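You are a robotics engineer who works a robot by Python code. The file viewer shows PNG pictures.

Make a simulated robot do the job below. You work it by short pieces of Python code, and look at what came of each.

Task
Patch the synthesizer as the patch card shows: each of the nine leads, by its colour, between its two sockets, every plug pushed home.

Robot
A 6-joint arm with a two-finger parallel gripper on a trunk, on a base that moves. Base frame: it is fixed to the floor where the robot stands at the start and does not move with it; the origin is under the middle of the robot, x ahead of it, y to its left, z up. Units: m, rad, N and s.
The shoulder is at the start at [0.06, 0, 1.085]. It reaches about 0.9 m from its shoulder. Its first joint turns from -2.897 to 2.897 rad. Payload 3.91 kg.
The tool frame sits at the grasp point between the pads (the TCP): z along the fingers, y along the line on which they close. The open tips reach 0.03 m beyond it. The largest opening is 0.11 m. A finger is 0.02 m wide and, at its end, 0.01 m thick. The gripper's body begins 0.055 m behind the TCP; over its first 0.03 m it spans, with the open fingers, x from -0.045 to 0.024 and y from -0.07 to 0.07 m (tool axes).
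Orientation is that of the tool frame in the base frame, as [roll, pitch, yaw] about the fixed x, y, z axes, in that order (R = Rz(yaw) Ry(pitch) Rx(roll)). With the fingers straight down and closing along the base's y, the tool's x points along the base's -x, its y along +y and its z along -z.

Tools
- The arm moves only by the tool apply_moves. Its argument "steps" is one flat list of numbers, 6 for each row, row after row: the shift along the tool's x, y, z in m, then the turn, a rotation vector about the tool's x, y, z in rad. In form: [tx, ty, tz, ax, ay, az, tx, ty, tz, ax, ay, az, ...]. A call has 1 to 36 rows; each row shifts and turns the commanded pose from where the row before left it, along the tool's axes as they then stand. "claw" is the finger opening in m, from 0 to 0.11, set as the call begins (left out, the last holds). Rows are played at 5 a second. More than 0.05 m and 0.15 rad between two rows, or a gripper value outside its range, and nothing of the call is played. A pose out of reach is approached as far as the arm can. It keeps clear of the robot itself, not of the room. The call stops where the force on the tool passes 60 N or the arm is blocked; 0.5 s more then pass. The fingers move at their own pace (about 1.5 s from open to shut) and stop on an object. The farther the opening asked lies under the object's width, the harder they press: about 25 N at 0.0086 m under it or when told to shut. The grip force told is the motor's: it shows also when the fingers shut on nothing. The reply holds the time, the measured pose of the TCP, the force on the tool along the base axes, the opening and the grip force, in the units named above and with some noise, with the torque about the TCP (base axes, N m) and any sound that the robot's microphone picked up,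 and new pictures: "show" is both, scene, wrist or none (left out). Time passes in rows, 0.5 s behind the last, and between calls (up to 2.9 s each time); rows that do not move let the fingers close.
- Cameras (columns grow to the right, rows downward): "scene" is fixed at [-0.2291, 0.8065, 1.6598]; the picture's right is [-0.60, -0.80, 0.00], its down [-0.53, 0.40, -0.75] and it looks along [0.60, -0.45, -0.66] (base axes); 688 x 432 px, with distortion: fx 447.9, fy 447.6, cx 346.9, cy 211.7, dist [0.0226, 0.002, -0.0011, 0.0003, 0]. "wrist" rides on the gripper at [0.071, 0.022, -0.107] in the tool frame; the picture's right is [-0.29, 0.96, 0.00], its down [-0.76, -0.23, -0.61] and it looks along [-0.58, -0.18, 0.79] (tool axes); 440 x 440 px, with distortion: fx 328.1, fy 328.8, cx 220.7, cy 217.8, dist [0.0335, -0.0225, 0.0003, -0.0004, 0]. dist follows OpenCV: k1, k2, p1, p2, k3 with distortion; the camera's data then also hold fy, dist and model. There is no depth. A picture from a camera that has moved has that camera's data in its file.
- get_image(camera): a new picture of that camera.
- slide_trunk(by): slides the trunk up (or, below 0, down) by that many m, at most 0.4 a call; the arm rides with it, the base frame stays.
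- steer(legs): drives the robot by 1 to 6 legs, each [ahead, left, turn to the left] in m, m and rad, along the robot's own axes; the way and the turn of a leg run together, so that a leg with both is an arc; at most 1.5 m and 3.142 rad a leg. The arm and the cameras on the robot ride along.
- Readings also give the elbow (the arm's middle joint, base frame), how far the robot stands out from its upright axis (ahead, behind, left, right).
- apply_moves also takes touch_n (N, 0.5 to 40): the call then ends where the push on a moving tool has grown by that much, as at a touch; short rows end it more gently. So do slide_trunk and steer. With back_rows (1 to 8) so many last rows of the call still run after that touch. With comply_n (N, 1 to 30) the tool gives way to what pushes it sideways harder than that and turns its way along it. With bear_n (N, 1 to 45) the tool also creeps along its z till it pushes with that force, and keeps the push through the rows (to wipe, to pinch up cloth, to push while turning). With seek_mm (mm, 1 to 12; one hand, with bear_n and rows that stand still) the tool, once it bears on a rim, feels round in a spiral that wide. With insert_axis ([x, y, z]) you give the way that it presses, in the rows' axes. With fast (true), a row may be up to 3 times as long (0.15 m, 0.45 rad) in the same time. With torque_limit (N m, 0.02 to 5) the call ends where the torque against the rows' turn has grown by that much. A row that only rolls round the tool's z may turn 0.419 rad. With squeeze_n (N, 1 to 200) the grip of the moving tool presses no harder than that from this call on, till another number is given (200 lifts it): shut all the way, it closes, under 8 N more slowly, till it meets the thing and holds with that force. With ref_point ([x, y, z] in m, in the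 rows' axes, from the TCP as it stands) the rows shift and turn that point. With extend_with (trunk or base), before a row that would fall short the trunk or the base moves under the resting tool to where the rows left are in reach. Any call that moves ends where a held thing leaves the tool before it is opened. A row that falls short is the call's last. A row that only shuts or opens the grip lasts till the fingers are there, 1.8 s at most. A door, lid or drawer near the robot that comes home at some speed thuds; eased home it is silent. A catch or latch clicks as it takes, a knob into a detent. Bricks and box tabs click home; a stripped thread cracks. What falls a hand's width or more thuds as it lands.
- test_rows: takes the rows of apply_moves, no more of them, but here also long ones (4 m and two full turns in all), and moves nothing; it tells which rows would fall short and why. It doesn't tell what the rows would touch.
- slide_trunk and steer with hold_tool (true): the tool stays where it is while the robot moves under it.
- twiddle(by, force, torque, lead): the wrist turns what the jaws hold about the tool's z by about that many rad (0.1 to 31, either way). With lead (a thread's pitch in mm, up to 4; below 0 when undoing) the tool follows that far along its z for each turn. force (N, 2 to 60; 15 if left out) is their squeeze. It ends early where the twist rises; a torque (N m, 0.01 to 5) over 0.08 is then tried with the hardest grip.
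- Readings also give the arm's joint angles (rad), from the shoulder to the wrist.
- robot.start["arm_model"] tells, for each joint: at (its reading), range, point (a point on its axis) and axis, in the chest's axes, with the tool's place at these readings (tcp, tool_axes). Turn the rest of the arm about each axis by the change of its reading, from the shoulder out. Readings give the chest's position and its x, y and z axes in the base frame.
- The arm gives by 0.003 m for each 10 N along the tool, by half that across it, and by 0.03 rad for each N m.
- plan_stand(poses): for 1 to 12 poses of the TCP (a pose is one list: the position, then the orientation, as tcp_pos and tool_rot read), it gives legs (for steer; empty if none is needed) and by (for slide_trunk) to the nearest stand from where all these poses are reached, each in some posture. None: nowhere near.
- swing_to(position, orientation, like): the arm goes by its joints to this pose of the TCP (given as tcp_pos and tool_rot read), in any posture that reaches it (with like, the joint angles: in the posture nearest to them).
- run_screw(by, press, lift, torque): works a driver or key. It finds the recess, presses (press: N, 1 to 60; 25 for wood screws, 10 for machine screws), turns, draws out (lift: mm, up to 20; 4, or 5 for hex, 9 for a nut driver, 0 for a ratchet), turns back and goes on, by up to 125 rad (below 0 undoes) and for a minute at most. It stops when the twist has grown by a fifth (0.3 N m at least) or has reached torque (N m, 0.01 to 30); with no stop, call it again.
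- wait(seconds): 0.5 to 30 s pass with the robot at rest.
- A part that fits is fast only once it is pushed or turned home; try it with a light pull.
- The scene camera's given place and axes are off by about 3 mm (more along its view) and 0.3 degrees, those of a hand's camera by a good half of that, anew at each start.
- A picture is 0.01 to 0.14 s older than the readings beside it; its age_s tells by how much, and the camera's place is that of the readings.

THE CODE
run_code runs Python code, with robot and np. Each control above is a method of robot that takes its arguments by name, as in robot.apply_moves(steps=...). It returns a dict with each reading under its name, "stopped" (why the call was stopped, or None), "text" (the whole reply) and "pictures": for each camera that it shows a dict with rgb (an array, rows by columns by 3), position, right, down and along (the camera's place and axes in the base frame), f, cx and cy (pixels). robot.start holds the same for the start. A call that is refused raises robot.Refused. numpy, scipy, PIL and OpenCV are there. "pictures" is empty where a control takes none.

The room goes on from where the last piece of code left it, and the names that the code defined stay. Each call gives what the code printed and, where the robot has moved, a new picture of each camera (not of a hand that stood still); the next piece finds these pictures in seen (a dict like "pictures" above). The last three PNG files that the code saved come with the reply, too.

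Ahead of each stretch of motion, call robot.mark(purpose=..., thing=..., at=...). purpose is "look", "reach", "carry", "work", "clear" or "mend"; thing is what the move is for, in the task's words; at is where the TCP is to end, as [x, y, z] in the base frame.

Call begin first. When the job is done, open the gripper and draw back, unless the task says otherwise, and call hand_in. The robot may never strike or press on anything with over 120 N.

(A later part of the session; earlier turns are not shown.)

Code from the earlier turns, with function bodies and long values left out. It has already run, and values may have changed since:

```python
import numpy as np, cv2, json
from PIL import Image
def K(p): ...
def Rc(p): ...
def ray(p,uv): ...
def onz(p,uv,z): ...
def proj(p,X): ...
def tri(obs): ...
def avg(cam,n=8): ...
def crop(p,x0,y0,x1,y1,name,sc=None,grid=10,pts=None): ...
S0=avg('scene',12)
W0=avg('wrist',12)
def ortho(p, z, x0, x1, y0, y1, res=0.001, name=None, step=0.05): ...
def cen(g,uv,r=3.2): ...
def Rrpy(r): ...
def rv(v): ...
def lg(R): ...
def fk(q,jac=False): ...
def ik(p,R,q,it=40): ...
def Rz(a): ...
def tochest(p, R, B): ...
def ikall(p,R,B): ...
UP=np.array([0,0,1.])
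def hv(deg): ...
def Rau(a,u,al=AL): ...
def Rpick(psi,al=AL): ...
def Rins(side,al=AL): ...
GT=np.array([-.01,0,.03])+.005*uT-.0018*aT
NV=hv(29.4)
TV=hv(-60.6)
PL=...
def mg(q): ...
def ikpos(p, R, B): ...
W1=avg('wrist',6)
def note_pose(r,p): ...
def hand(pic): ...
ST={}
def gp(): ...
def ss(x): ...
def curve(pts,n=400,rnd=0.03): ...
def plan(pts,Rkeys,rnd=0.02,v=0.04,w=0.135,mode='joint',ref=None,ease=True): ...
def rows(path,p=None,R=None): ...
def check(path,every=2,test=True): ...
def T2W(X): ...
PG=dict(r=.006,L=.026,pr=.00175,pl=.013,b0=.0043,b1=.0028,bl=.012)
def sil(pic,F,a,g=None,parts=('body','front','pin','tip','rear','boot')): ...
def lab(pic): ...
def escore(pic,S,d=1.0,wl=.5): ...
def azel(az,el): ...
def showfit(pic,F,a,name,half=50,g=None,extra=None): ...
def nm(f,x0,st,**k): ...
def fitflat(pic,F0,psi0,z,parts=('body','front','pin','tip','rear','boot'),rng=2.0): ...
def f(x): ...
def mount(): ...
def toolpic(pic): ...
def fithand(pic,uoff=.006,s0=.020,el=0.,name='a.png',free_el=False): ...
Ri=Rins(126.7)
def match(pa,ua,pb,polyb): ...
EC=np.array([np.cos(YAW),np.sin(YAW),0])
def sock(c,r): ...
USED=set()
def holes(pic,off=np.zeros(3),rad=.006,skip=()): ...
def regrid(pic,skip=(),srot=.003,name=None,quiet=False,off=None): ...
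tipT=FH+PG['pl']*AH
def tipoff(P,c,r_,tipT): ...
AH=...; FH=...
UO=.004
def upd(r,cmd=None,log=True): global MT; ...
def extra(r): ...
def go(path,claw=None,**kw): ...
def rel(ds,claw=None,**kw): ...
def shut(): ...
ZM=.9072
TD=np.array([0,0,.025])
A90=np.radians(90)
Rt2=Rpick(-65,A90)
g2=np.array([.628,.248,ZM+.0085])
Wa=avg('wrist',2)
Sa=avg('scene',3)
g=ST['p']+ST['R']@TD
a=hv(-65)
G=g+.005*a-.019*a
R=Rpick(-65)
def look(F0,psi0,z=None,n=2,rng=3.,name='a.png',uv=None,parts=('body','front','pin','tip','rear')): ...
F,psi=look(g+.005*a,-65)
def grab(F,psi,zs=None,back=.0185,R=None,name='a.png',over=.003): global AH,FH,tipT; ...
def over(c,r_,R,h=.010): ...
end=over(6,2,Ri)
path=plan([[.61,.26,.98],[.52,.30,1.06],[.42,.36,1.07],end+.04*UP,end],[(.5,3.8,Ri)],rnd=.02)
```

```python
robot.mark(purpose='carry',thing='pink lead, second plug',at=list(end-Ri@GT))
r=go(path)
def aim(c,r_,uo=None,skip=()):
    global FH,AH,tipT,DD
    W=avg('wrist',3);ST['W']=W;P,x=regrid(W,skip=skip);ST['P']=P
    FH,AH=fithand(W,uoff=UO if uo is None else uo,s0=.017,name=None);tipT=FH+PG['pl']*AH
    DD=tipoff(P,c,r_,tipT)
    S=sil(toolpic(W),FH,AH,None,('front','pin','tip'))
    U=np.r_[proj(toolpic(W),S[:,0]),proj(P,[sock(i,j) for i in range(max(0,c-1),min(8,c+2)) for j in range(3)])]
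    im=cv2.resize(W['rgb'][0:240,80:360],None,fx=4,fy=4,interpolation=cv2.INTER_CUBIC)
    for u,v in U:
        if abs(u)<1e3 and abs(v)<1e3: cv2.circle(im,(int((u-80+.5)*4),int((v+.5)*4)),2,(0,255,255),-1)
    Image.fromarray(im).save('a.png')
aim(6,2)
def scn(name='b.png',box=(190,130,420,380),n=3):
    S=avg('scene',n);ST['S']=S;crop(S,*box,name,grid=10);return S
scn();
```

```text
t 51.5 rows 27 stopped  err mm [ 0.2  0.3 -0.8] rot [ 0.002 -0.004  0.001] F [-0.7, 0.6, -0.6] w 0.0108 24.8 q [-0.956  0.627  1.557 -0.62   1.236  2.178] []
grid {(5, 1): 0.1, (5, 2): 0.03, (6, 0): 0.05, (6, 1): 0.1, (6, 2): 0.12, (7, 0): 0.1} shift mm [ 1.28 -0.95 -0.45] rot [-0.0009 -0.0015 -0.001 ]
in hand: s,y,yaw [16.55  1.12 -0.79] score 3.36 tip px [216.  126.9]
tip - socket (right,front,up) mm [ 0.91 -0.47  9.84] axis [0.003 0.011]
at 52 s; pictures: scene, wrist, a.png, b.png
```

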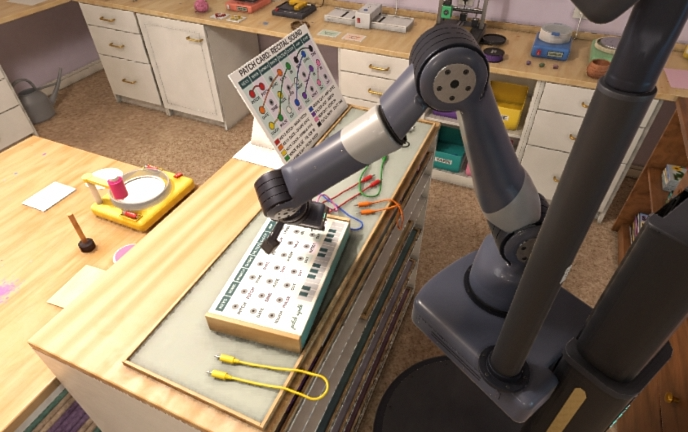

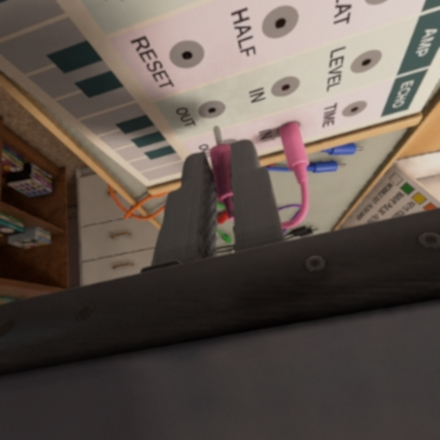

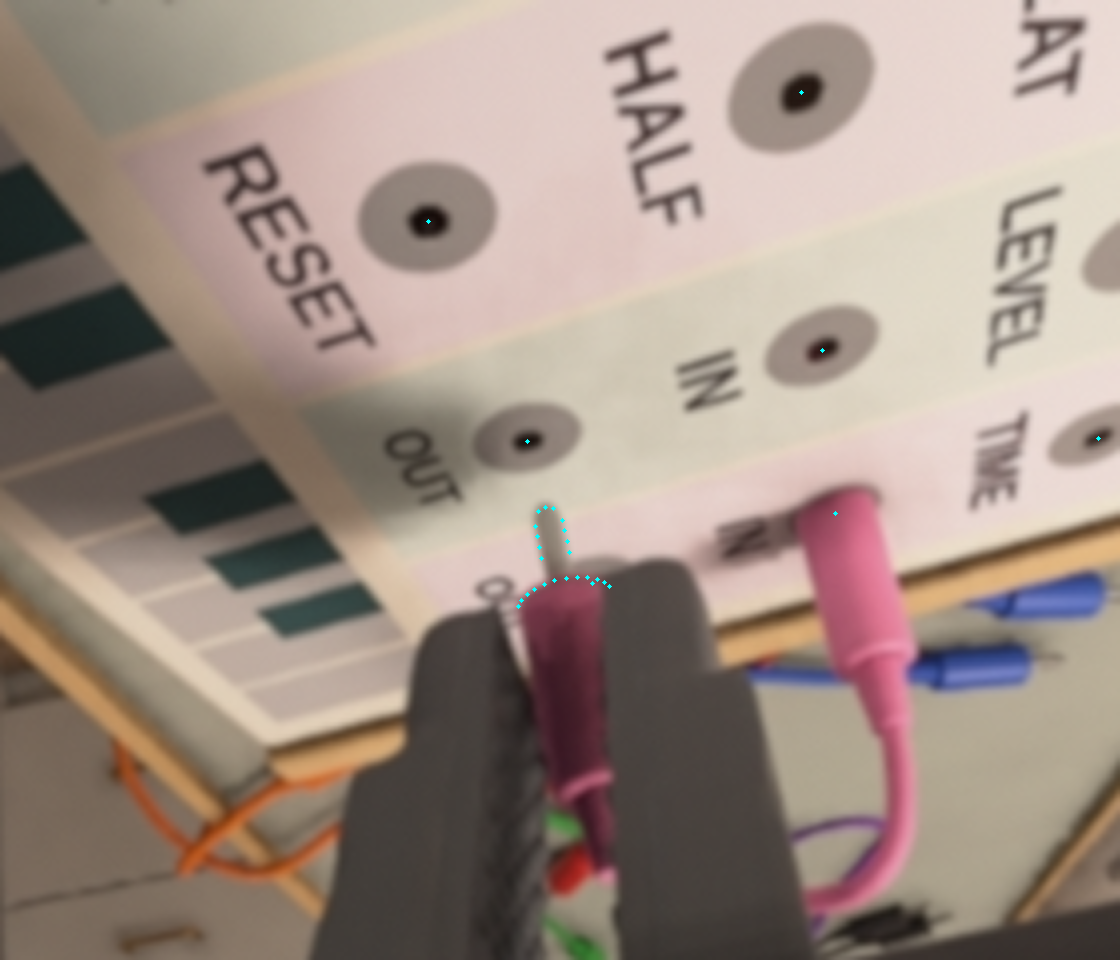

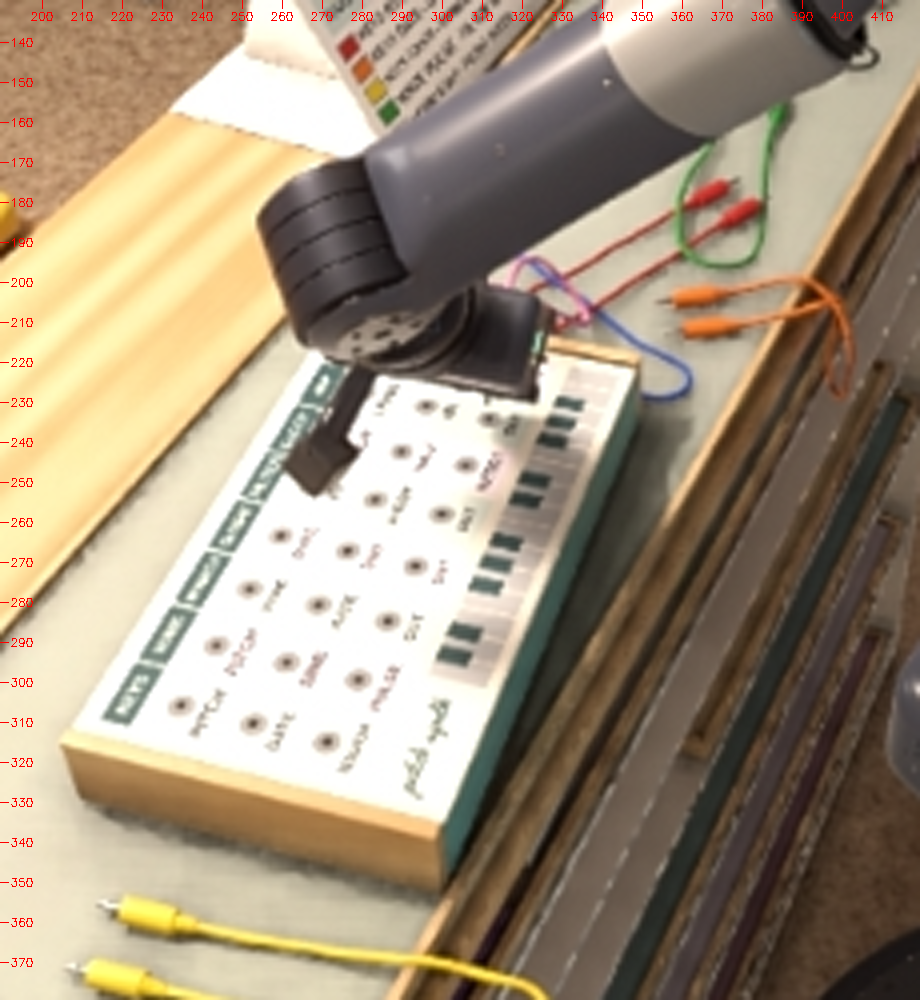

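```python
def insert(c,r_,thing,force=13):
    d=DD;lat=-d*[1,1,0];h=d[2]
    robot.mark(purpose='work',thing=thing,at=[float(x) for x in ST['p']-d-.0138*UP])
    n=max(2,int(np.ceil((h-.002)/.004)));ds=[-(h-.002)/n*UP for i in range(n)];ds[0]=ds[0]+lat*.7;ds[1]=ds[1]+lat*.3
    ds+=[-.0016*UP]*3+[-.003*UP]*3+[-.0011*UP]*7
    r=rel(ds,touch_n=force)
    W=avg('wrist',2);P,x=regrid(W,skip=[(c,r_)]);tipoff(P,c,r_,tipT);ST['W']=W;ST['P']=P
    crop(W,150,80,310,230,'a.png',sc=5,grid=10,pts=proj(P,[sock(c,r_)]))
    if 'snap' in r['text']: USED.add((c,r_));print('SNAP',(c,r_))
    return r
r=insert(6,2,'pink plug into AMP OUT')
```

```text
t 55.4 rows 15 stopped stopped in row 15: the force on the tool changed by as much  err mm [ 0.4 -0.   5.2] rot [-0.009 -0.002 -0.002] F [-0.6, -3.0, 3.3] w 0.0108 25.0 q [-0.962  0.677  1.564 -0.632  1.203  2.217] ['heard: snap']
grid {(4, 2): 0.14, (5, 0): 0.1, (5, 1): 0.07, (5, 2): 0.3, (6, 0): 0.09, (6, 1): 0.09, (7, 0): 0.08} shift mm [ 0.06  0.27 -0.64] rot [-0.0028 -0.0016 -0.0002]
tip - socket (right,front,up) mm [ -0.13   0.08 -13.69] axis [0.012 0.017]
SNAP (6, 2)
at 55 s; pictures: scene, wrist, a.png
```

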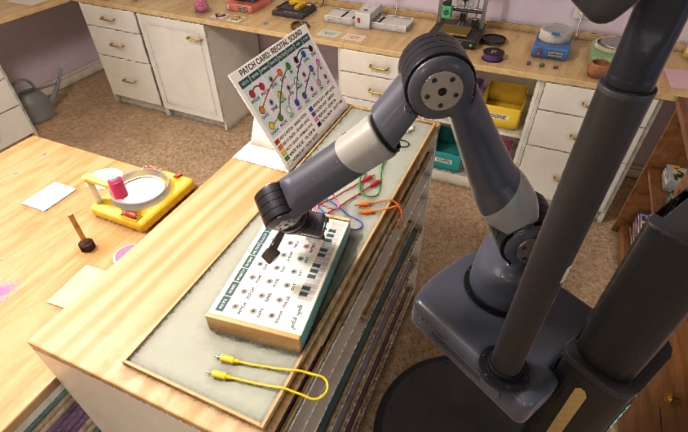

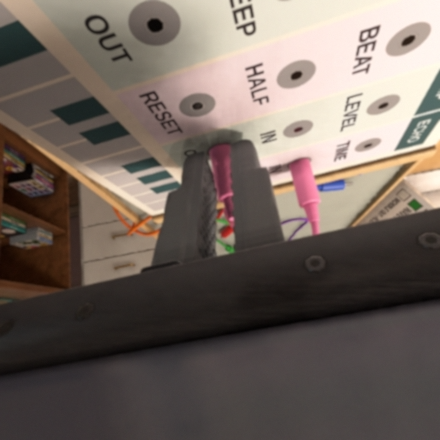

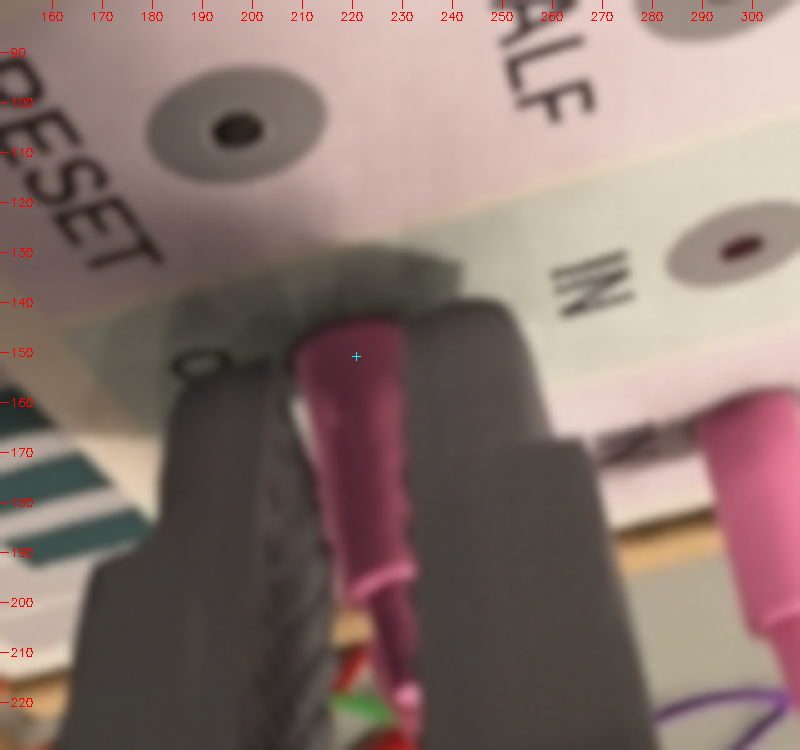

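```python
def retreat(up=.07,back=.05):
    g=gp();z=ST['R'][:,2];return [g-(back-.015)*z,g-back*z+up*UP]
def hold(n=1): return [(ST['p'].copy(),ST['R'].copy())]*n
def pregrasp(F,psi,R=None,zs=None):
    R=Rpick(psi) if R is None else R;G=F-.0185*hv(psi);G[2]=(ZM if zs is None else zs)+.005
    return G-.012*R[:,2]+.013*UP,R
def nt(n,t,z): return NV*n+TV*t+UP*z
# black plug, from the start pictures
for u in[(322.8,228),(308,226)]: print(onz(W0,u,.913).round(3))
for u in[(227.5,251),(212,248.5)]: print(onz(W1,u,.913).round(3))
for u in PL['black2']+PL['black1']: print(onz(S0,u,.9145).round(3))
Fb=np.array([.725,.098,.912]);psb=58
pre,R=pregrasp(Fb,psb)
path=hold()+plan(retreat()+[[.52,.25,1.12],pre-.05*R[:,2]+.03*UP,pre],[(1.5,4.2,R)],rnd=.02)
check(path,every=3)
```

```text
[0.718 0.096 0.913]
[0.706 0.073 0.913]
[0.722 0.097 0.913]
[0.708 0.072 0.913]
[0.723 0.096 0.914]
[0.71  0.075 0.915]
[0.75  0.08  0.914]
[0.736 0.059 0.914]
0 [0.401 0.431 0.97 ] pin [ 0. -0. -1.] [-0.96  0.68  1.56 -0.63  1.19  2.21] [0.957, 1.019, 1.006, 1.057]
3 [0.386 0.45  1.06 ] pin [-0.03  0.01 -1.  ] [-0.99  0.55  1.43 -0.54  1.44  2.09] [1.047, 1.109, 1.1, 1.149]
6 [0.429 0.387 1.094] pin [-0.2   0.15 -0.97] [-0.71  0.51  1.32 -0.33  1.55  1.88] [1.081, 1.148, 1.157, 1.201]
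9 [0.474 0.319 1.107] pin [-0.29  0.38 -0.88] [-0.41  0.54  1.19 -0.12  1.63  1.7 ] [1.095, 1.167, 1.195, 1.23]
12 [0.517 0.255 1.116] pin [-0.25  0.64 -0.73] [-0.13  0.61  1.04  0.12  1.71  1.6 ] [1.106, 1.173, 1.224, 1.24]
15 [0.56  0.199 1.089] pin [-0.07  0.84 -0.53] [0.1  0.72 0.99 0.37 1.66 1.54] [1.079, 1.134, 1.207, 1.195]
18 [0.606 0.143 1.054] pin [ 0.17  0.93 -0.32] [0.29 0.83 0.98 0.62 1.53 1.46] [1.045, 1.087, 1.176, 1.139]
21 [0.656 0.08  1.016] pin [ 0.41  0.91 -0.12] [0.44 0.97 0.94 0.86 1.39 1.35] [1.009, 1.037, 1.136, 1.077]
24 [0.706 0.067 0.943] pin [0.53 0.85 0.  ] [0.45 1.16 0.87 1.04 1.23 1.24] [0.938, 0.958, 1.06, 0.992]
25 [0.71  0.074 0.932] pin [0.53 0.85 0.  ] [0.43 1.18 0.87 1.05 1.21 1.23] [0.927, 0.947, 1.049, 0.98]
every row is in reach
at 55 s; pictures: scene, wrist
```

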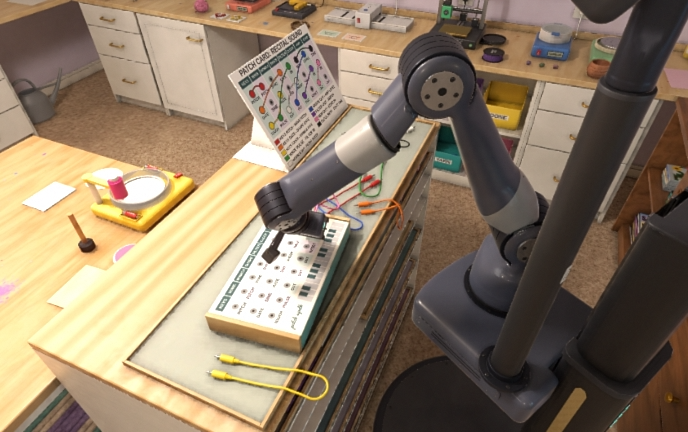

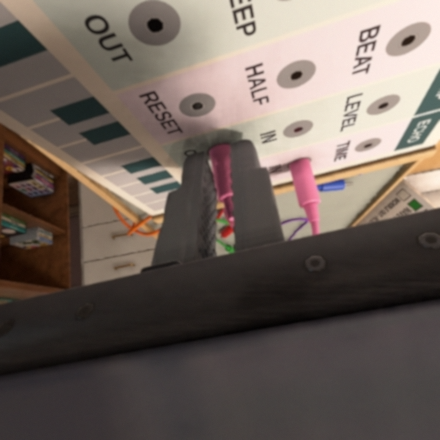

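```python
Fb=np.array([.723,.097,.912]);psb=60
pre,R=pregrasp(Fb,psb)
path=hold()+plan(retreat()+[[.52,.25,1.12],pre-.05*R[:,2]+.03*UP,pre],[(1.5,4.2,R)],rnd=.02)
robot.mark(purpose='reach',thing='black lead, first plug',at=list(pre-R@GT))
r=go(path,claw=.024)
F,psi=look(Fb,psb,rng=4.)
scn(box=(250,100,430,280));
```

```text
t 62.0 rows 26 stopped  err mm [-1.2  0.3  0.4] rot [0.001 0.001 0.   ] F [-0.9, -0.2, 0.0] w 0.0237 0.1 q [0.44  1.189 0.846 1.037 1.248 1.222] []
plug [0.7268 0.0946 0.9122] 58.9 score 2.52 shift [ 1.1 -0.1  0. ]
at 62 s; pictures: scene, wrist, a.png, b.png
```

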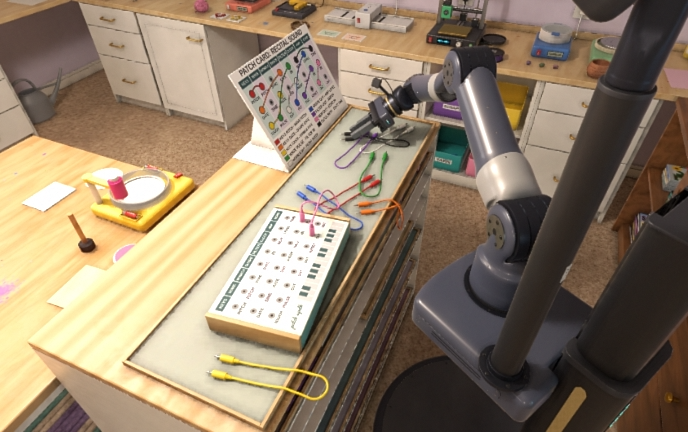

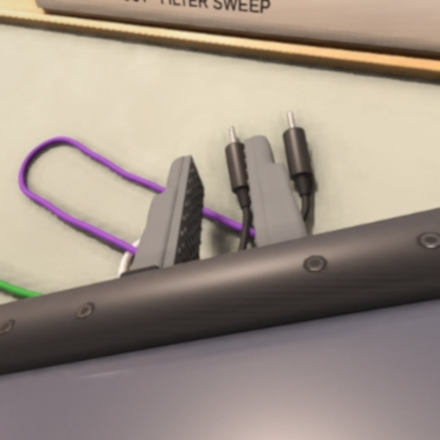

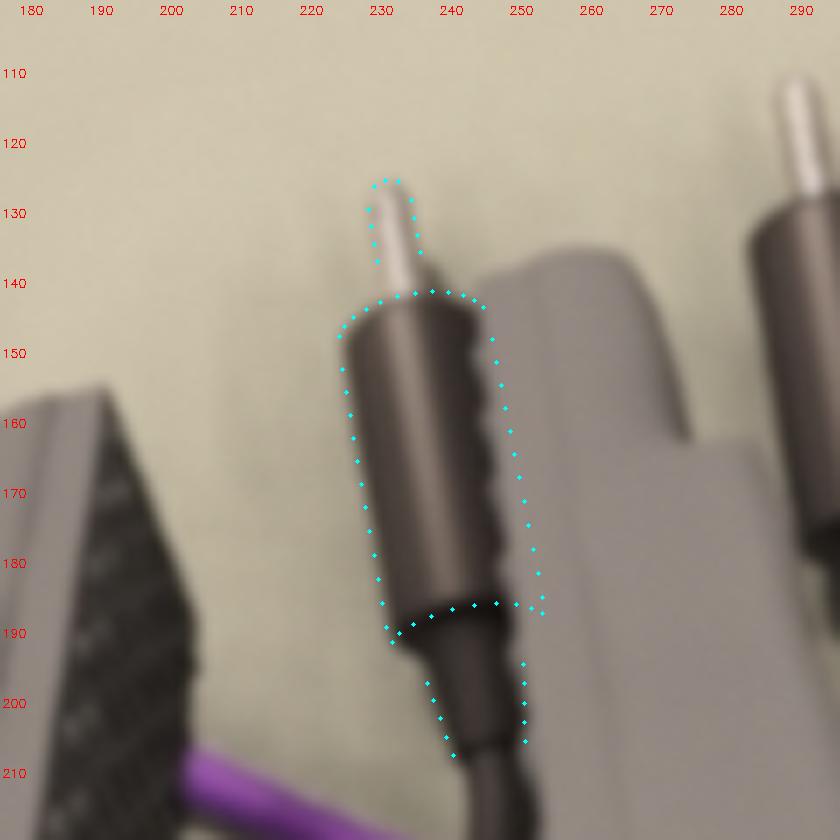

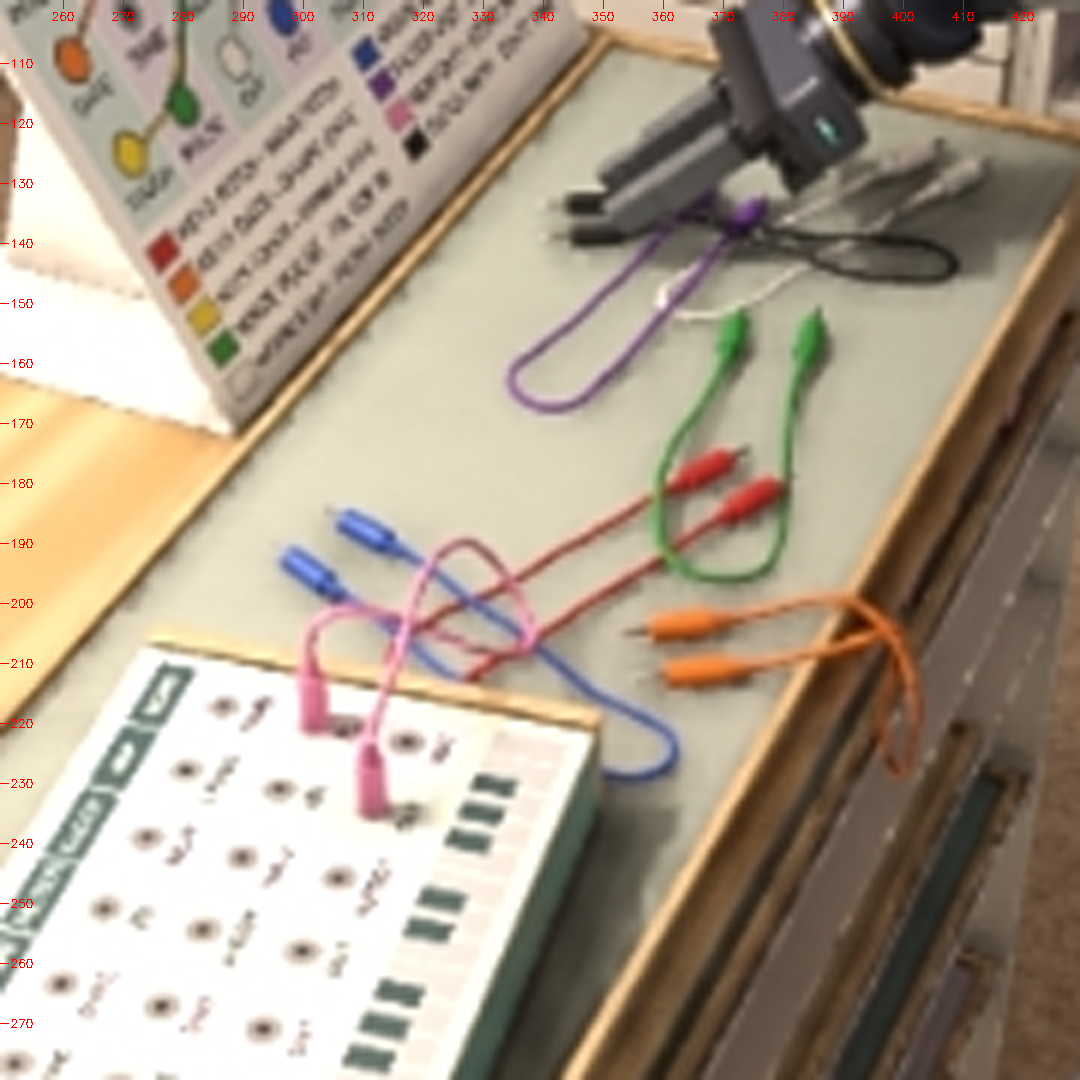

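```python
grab(F,psi)
print('socket n,t',sock(7,0)@NV,sock(7,0)@TV)
end=over(7,0,Ri)
g=gp()
path=plan([g+.05*UP,nt(.69,.22,1.08),nt(.70,.08,1.16),nt(.69,-.10,1.15),nt(.66,-.175,1.125)],[(.6,3.6,Ri)],rnd=.025,v=.035)
check(path,every=3)
```

```text
t 64.4 rows 11 stopped stopped in row 10: the force on the tool changed by as much  err mm [-0.  -0.1  5. ] rot [-0.003 -0.002  0.004] F [-0.1, 0.1, -0.2] w 0.0237 0.1 q [0.421 1.227 0.831 1.054 1.206 1.215] []
grip z 0.913
t 64.9 rows 1 stopped  err mm [-0.1 -0.   0.3] rot [-0.002 -0.001  0.002] F [0.2, 0.3, -0.3] w 0.0105 24.8 q [0.422 1.229 0.826 1.052 1.21  1.216] []
in hand: s,y,yaw [16.62  0.94  0.69] score 2.74 tip px [217.1 126.1]
socket n,t 0.6423922175391991 -0.14873641006528215
0 [0.718 0.079 0.93 ] pin [ 0.52  0.86 -0.  ] [0.42 1.2  0.84 1.05 1.22 1.24] [0.925, 0.945, 1.047, 0.978]
3 [0.715 0.104 1.006] pin [ 0.33  0.93 -0.16] [0.35 1.12 0.66 0.8  1.43 1.4 ] [1.001, 1.035, 1.132, 1.077]
6 [0.71  0.138 1.062] pin [ 0.09  0.92 -0.39] [0.23 1.13 0.38 0.56 1.7  1.48] [1.056, 1.109, 1.193, 1.162]
9 [0.694 0.179 1.1  ] pin [-0.12  0.77 -0.62] [0.08 1.09 0.26 0.29 1.85 1.42] [1.095, 1.166, 1.228, 1.227]
12 [0.671 0.227 1.13 ] pin [-0.21  0.54 -0.82] [-0.1   0.96  0.39 -0.    1.82  1.33] [1.125, 1.209, 1.245, 1.274]
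15 [0.644 0.28  1.156] pin [-0.18  0.26 -0.95] [-0.31  0.81  0.62 -0.29  1.68  1.34] [1.146, 1.222, 1.236, 1.277]
18 [0.603 0.346 1.155] pin [-0.04  0.04 -1.  ] [-0.54  0.69  0.9  -0.56  1.51  1.51] [1.142, 1.207, 1.199, 1.248]
21 [0.547 0.427 1.147] pin [ 0. -0. -1.] [-0.74  0.69  0.95 -0.61  1.57  1.69] [1.133, 1.195, 1.183, 1.233]
24 [0.489 0.476 1.125] pin [ 0. -0. -1.] [-0.88  0.69  1.01 -0.59  1.59  1.84] [1.112, 1.173, 1.161, 1.212]
every row is in reach
at 65 s; pictures: scene, wrist, a.png
```

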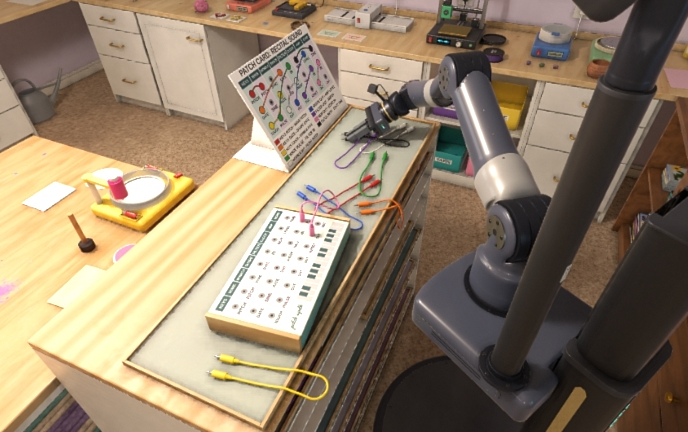

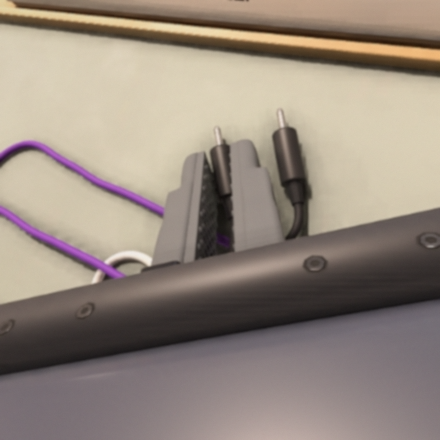

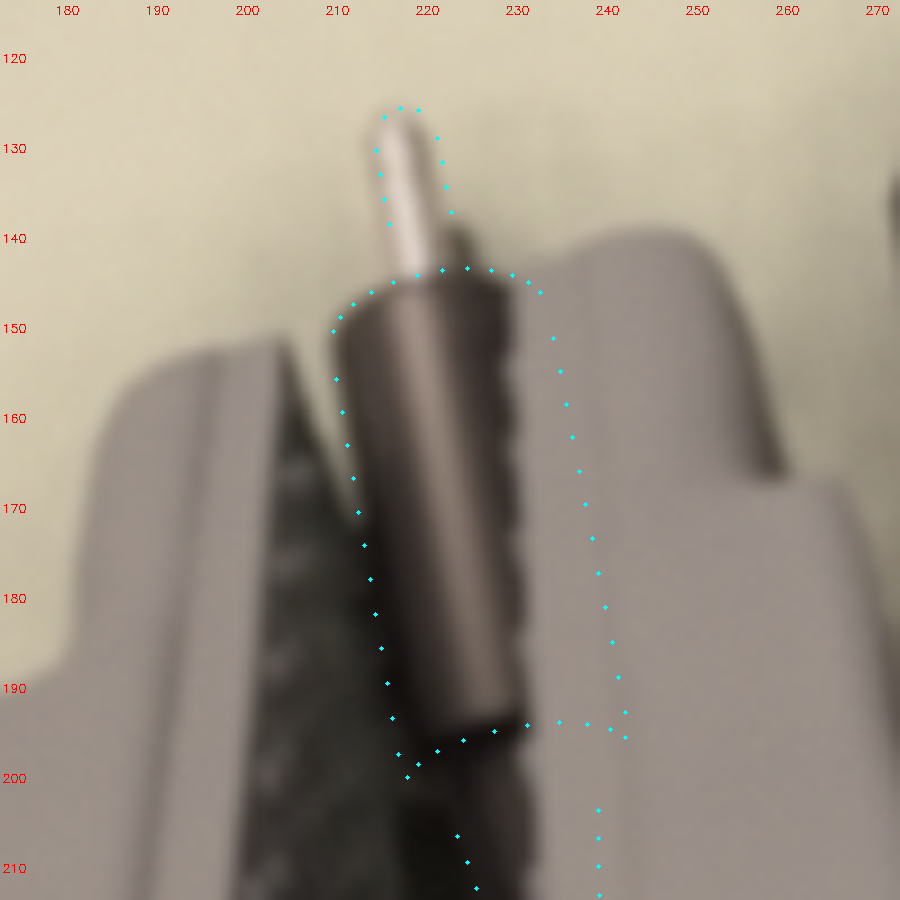

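```python
path=plan([g+.04*UP,nt(.665,.20,1.06),nt(.69,.06,1.155),nt(.69,-.10,1.15),nt(.66,-.175,1.125)],[(.6,3.6,Ri)],rnd=.025,v=.035)
robot.mark(purpose='carry',thing='black lead, first plug',at=list(end-Ri@GT))
r=go(path)
S=scn(box=(250,100,430,280));W=avg('wrist',2);crop(W,100,0,400,270,'a.png',sc=4,grid=20)
```

```text
t 70.9 rows 24 stopped  err mm [ 2.8  0.7 -1.1] rot [ 0.005 -0.001 -0.002] F [0.1, 0.3, -0.7] w 0.0104 24.8 q [-0.869  0.693  1.009 -0.59   1.588  1.836] []
at 71 s; pictures: scene, wrist, b.png, a.png
```

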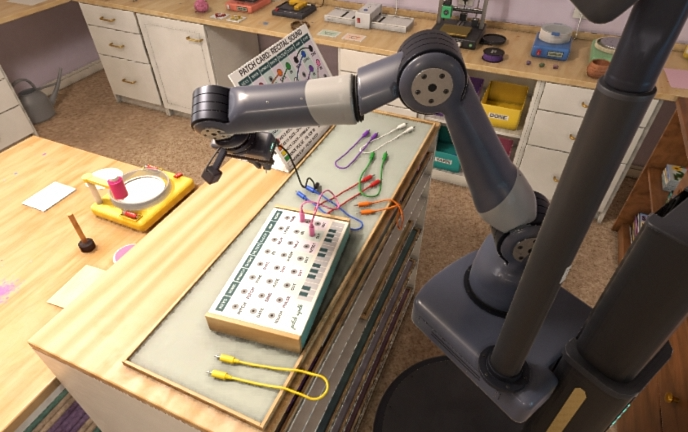

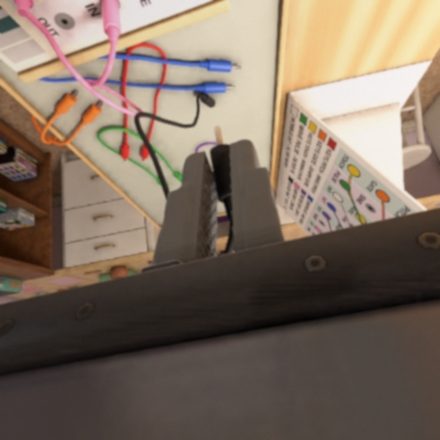

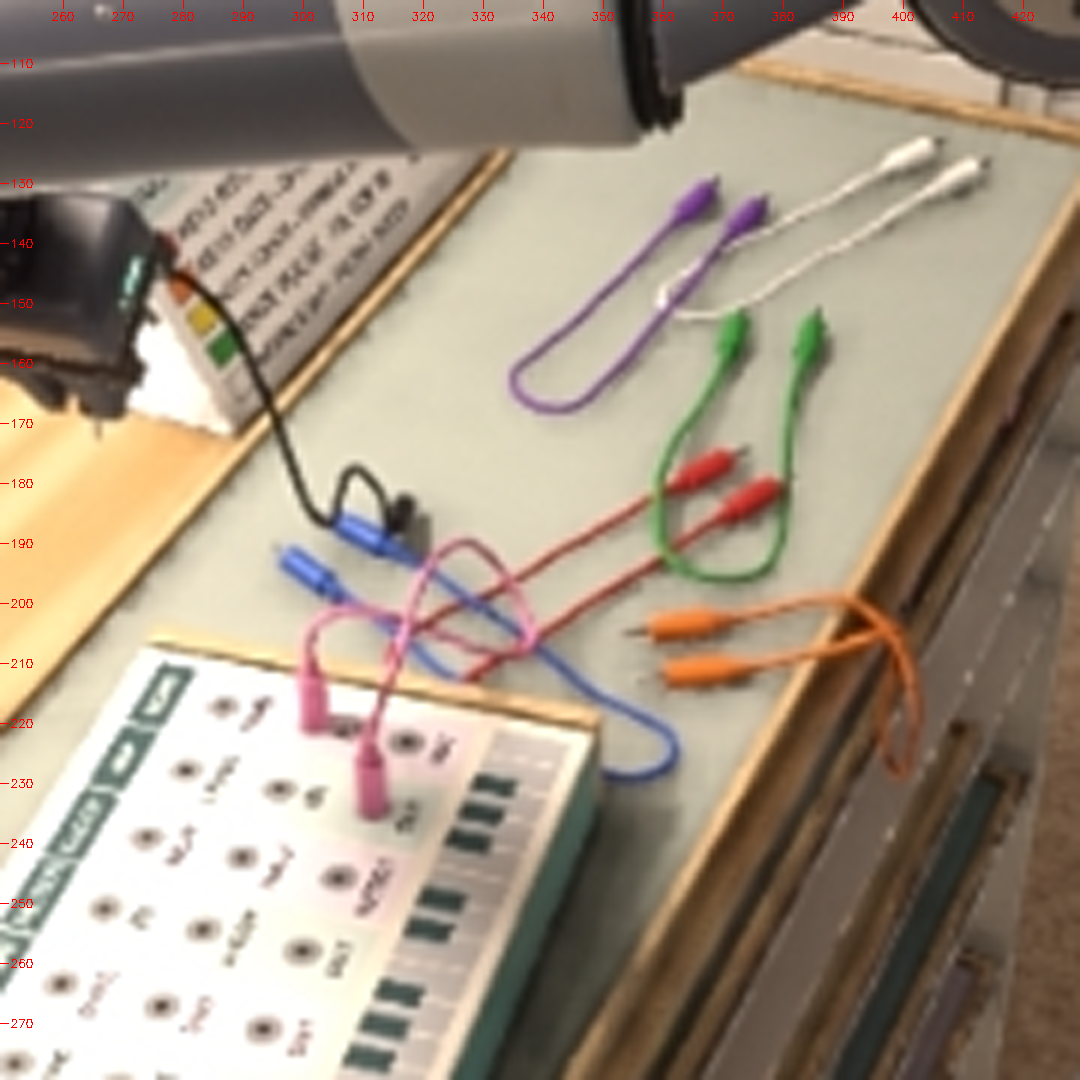

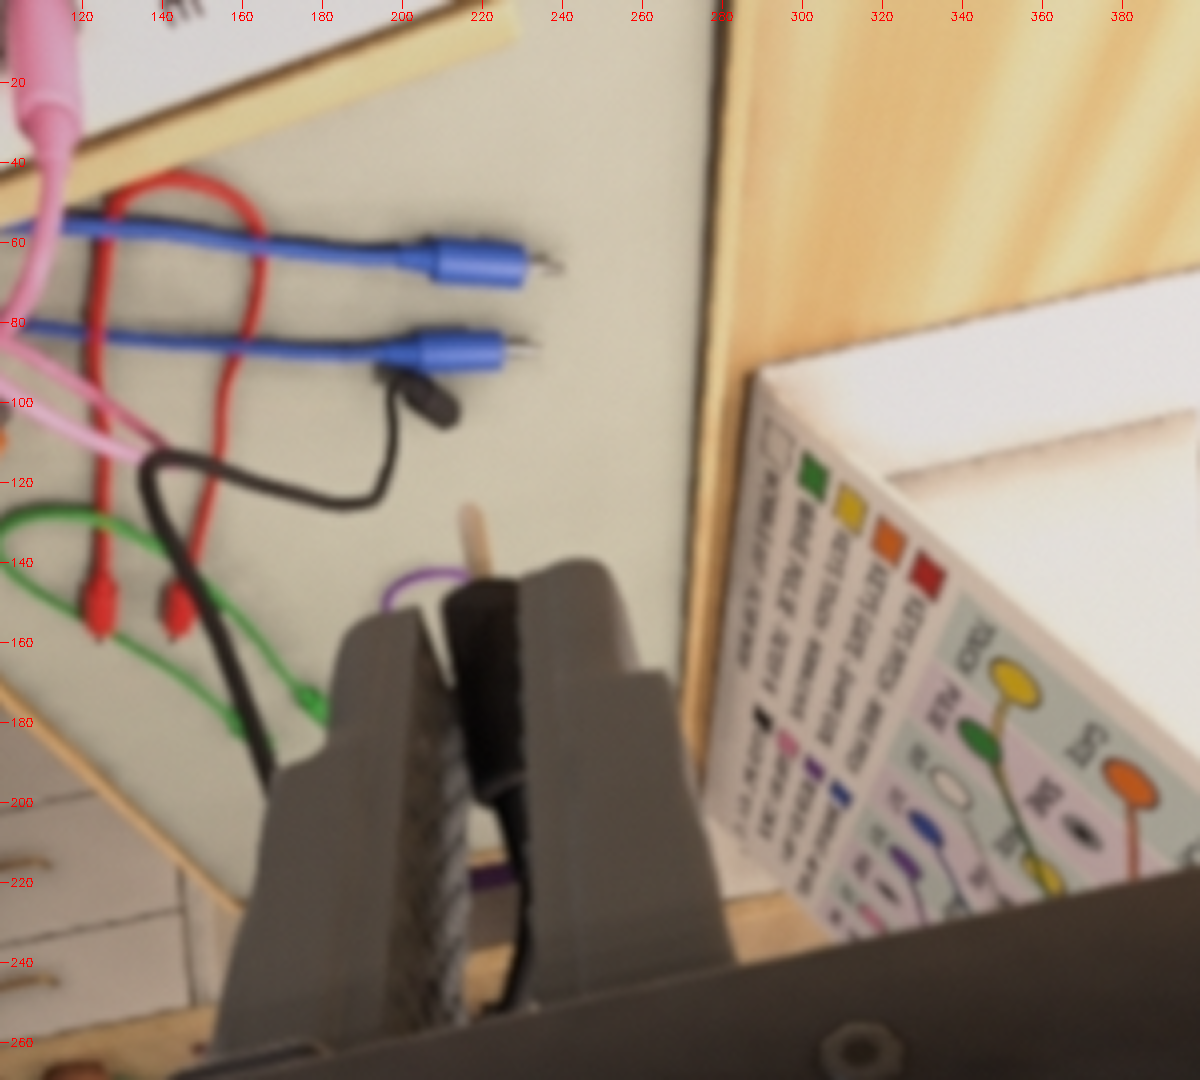

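```python
for u,v in(((200,95),(314.5,187.5)),((212,103),(317.5,183))): print(tri([(W,u),(S,v)]))
end=over(7,0,Ri)
path=plan([end+.05*UP+.005*EC,end],[(0,1,Ri,'slerp')],v=.03,rnd=.015)
r=go(path)
aim(7,0);scn(box=(250,100,430,280));
```

```text
(array([0.56912925, 0.31112903, 0.92219673]), [array([0.1, 0.4]), array([-0. ,  0.2])])
(array([0.59867452, 0.28217254, 0.90584738]), [array([0.1, 0.2]), array([-0. ,  0.1])])
t 72.3 rows 6 stopped  err mm [1.2 2.3 0.4] rot [ 0.001 -0.003 -0.003] F [-0.7, 0.2, -0.3] w 0.0103 24.5 q [-0.841  0.77   1.299 -0.628  1.272  2.025] []
grid {(5, 1): 0.08, (6, 0): 0.18, (6, 1): 0.05, (7, 0): 0.22, (7, 2): 0.08} shift mm [-0.27 -0.47 -0.83] rot [-0.0006  0.0003  0.0003]
in hand: s,y,yaw [16.09  1.51 -0.94] score 3.4 tip px [216.7 127.1]
tip - socket (right,front,up) mm [-0.77 -2.24 10.91] axis [0.001 0.014]
at 72 s; pictures: scene, wrist, a.png, b.png
```

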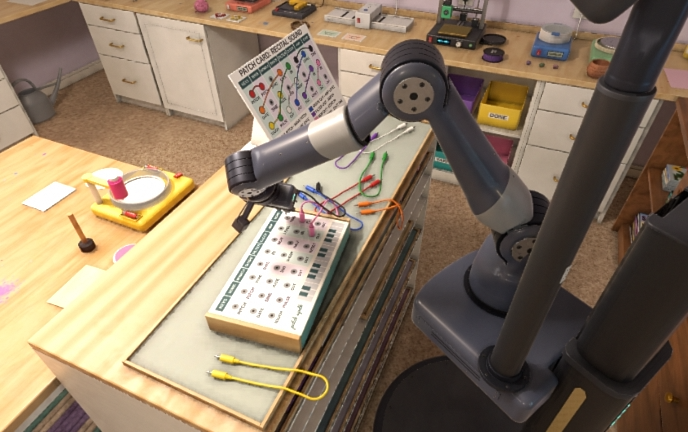

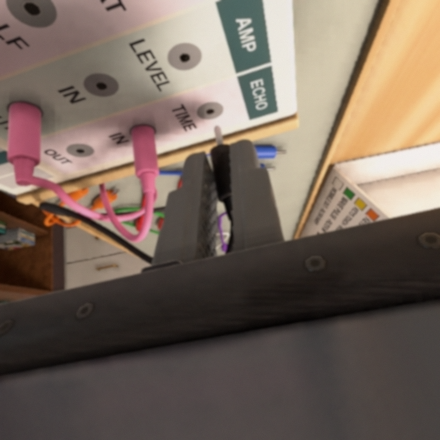

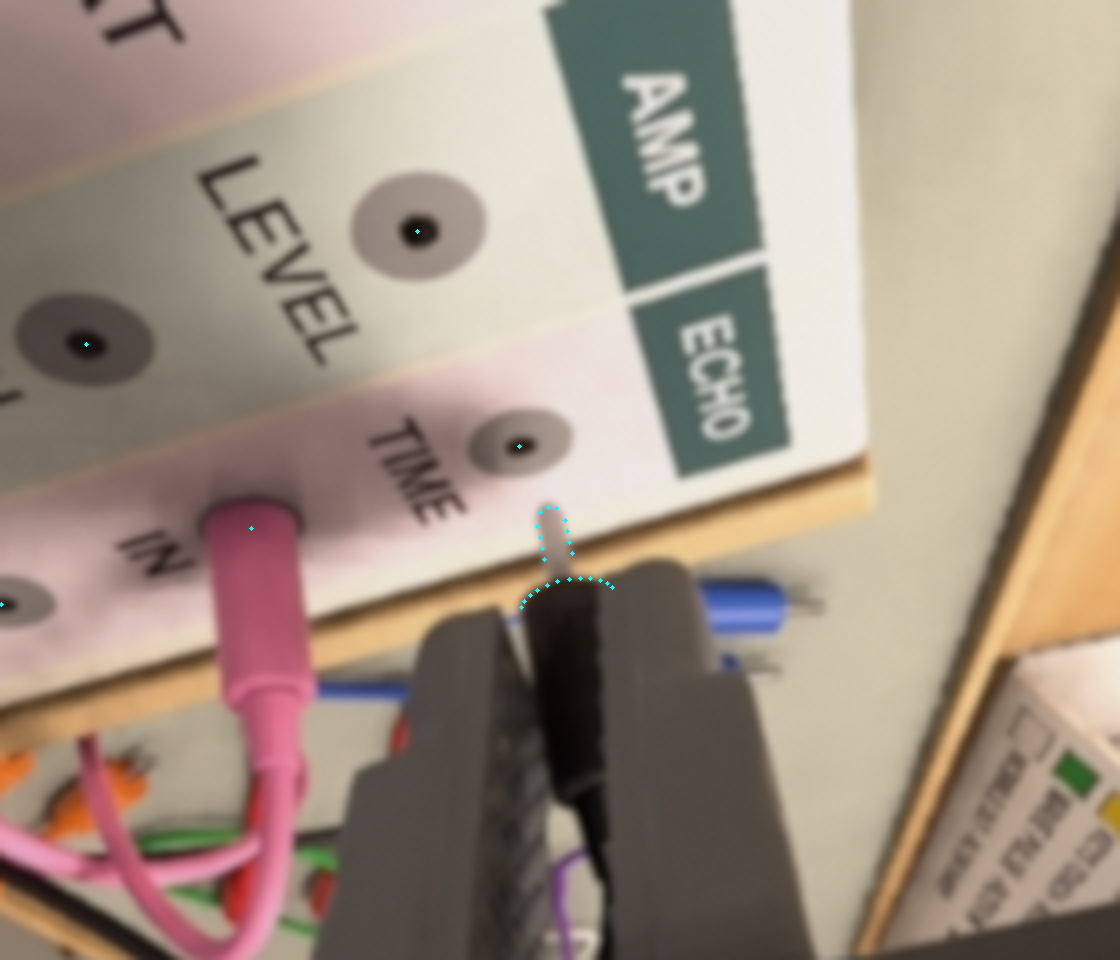

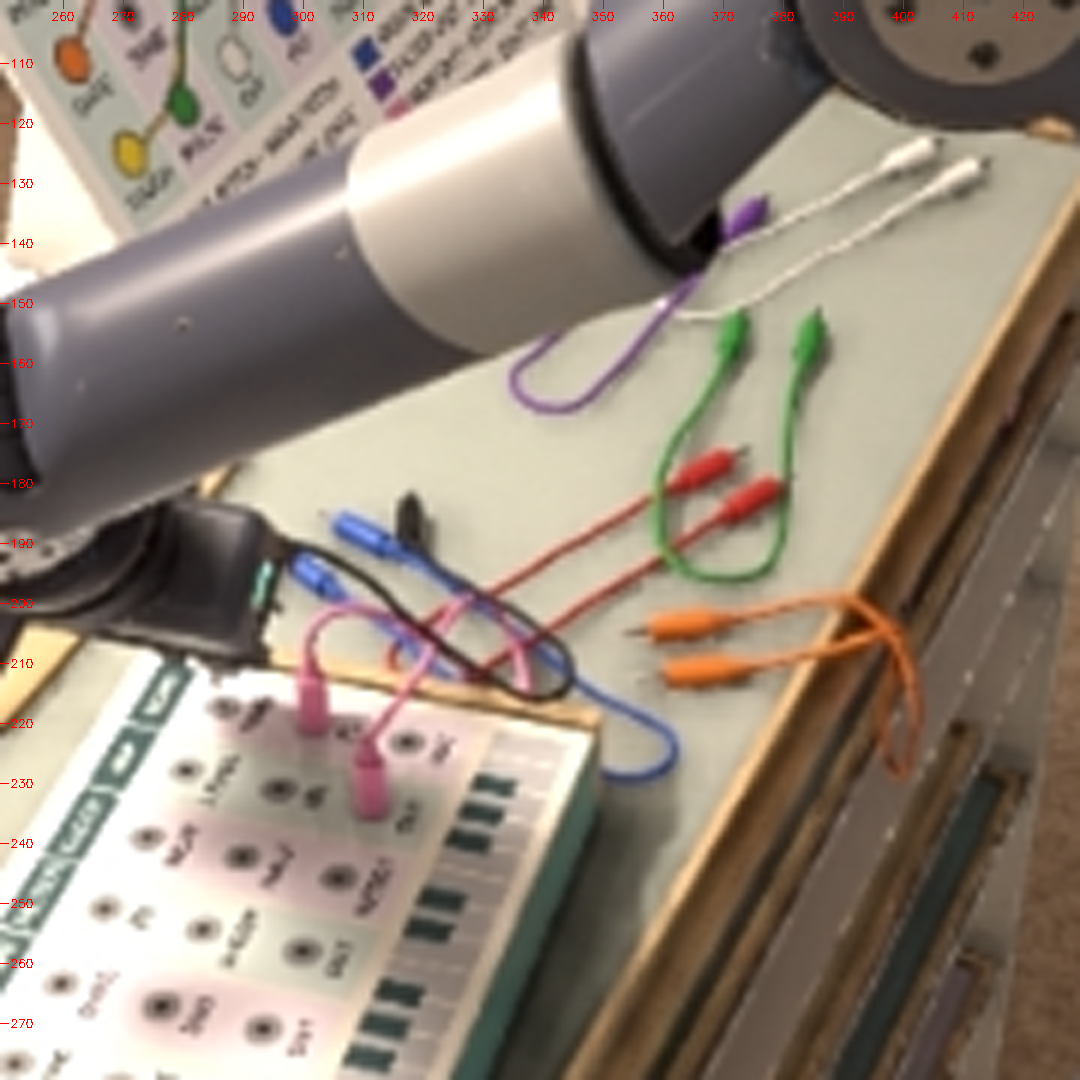

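```python
r=insert(7,0,'black plug into ECHO TIME')
S=scn(box=(290,160,360,230))
for u in[(317.5,182.5),(318.5,189)]: print(onz(S,u,.9145).round(3))
```

```text
t 76.1 rows 16 stopped stopped in row 16: the force on the tool changed by as much  err mm [1.1 0.6 6.8] rot [ 0.005 -0.009  0.003] F [-0.2, 3.5, -0.5] w 0.0103 24.7 q [-0.841  0.798  1.335 -0.648  1.215  2.068] ['heard: snap']
grid {(5, 0): 0.04, (5, 1): 0.1, (6, 0): 0.11, (6, 1): 0.08, (7, 2): 0.1} shift mm [-0.53  0.7  -0.37] rot [-0.0019 -0.0006  0.0005]
tip - socket (right,front,up) mm [ -0.15  -0.07 -13.24] axis [0.003 0.006]
SNAP (7, 0)
[0.591 0.287 0.914]
[0.566 0.301 0.914]
at 76 s; pictures: scene, wrist, a.png, b.png
```

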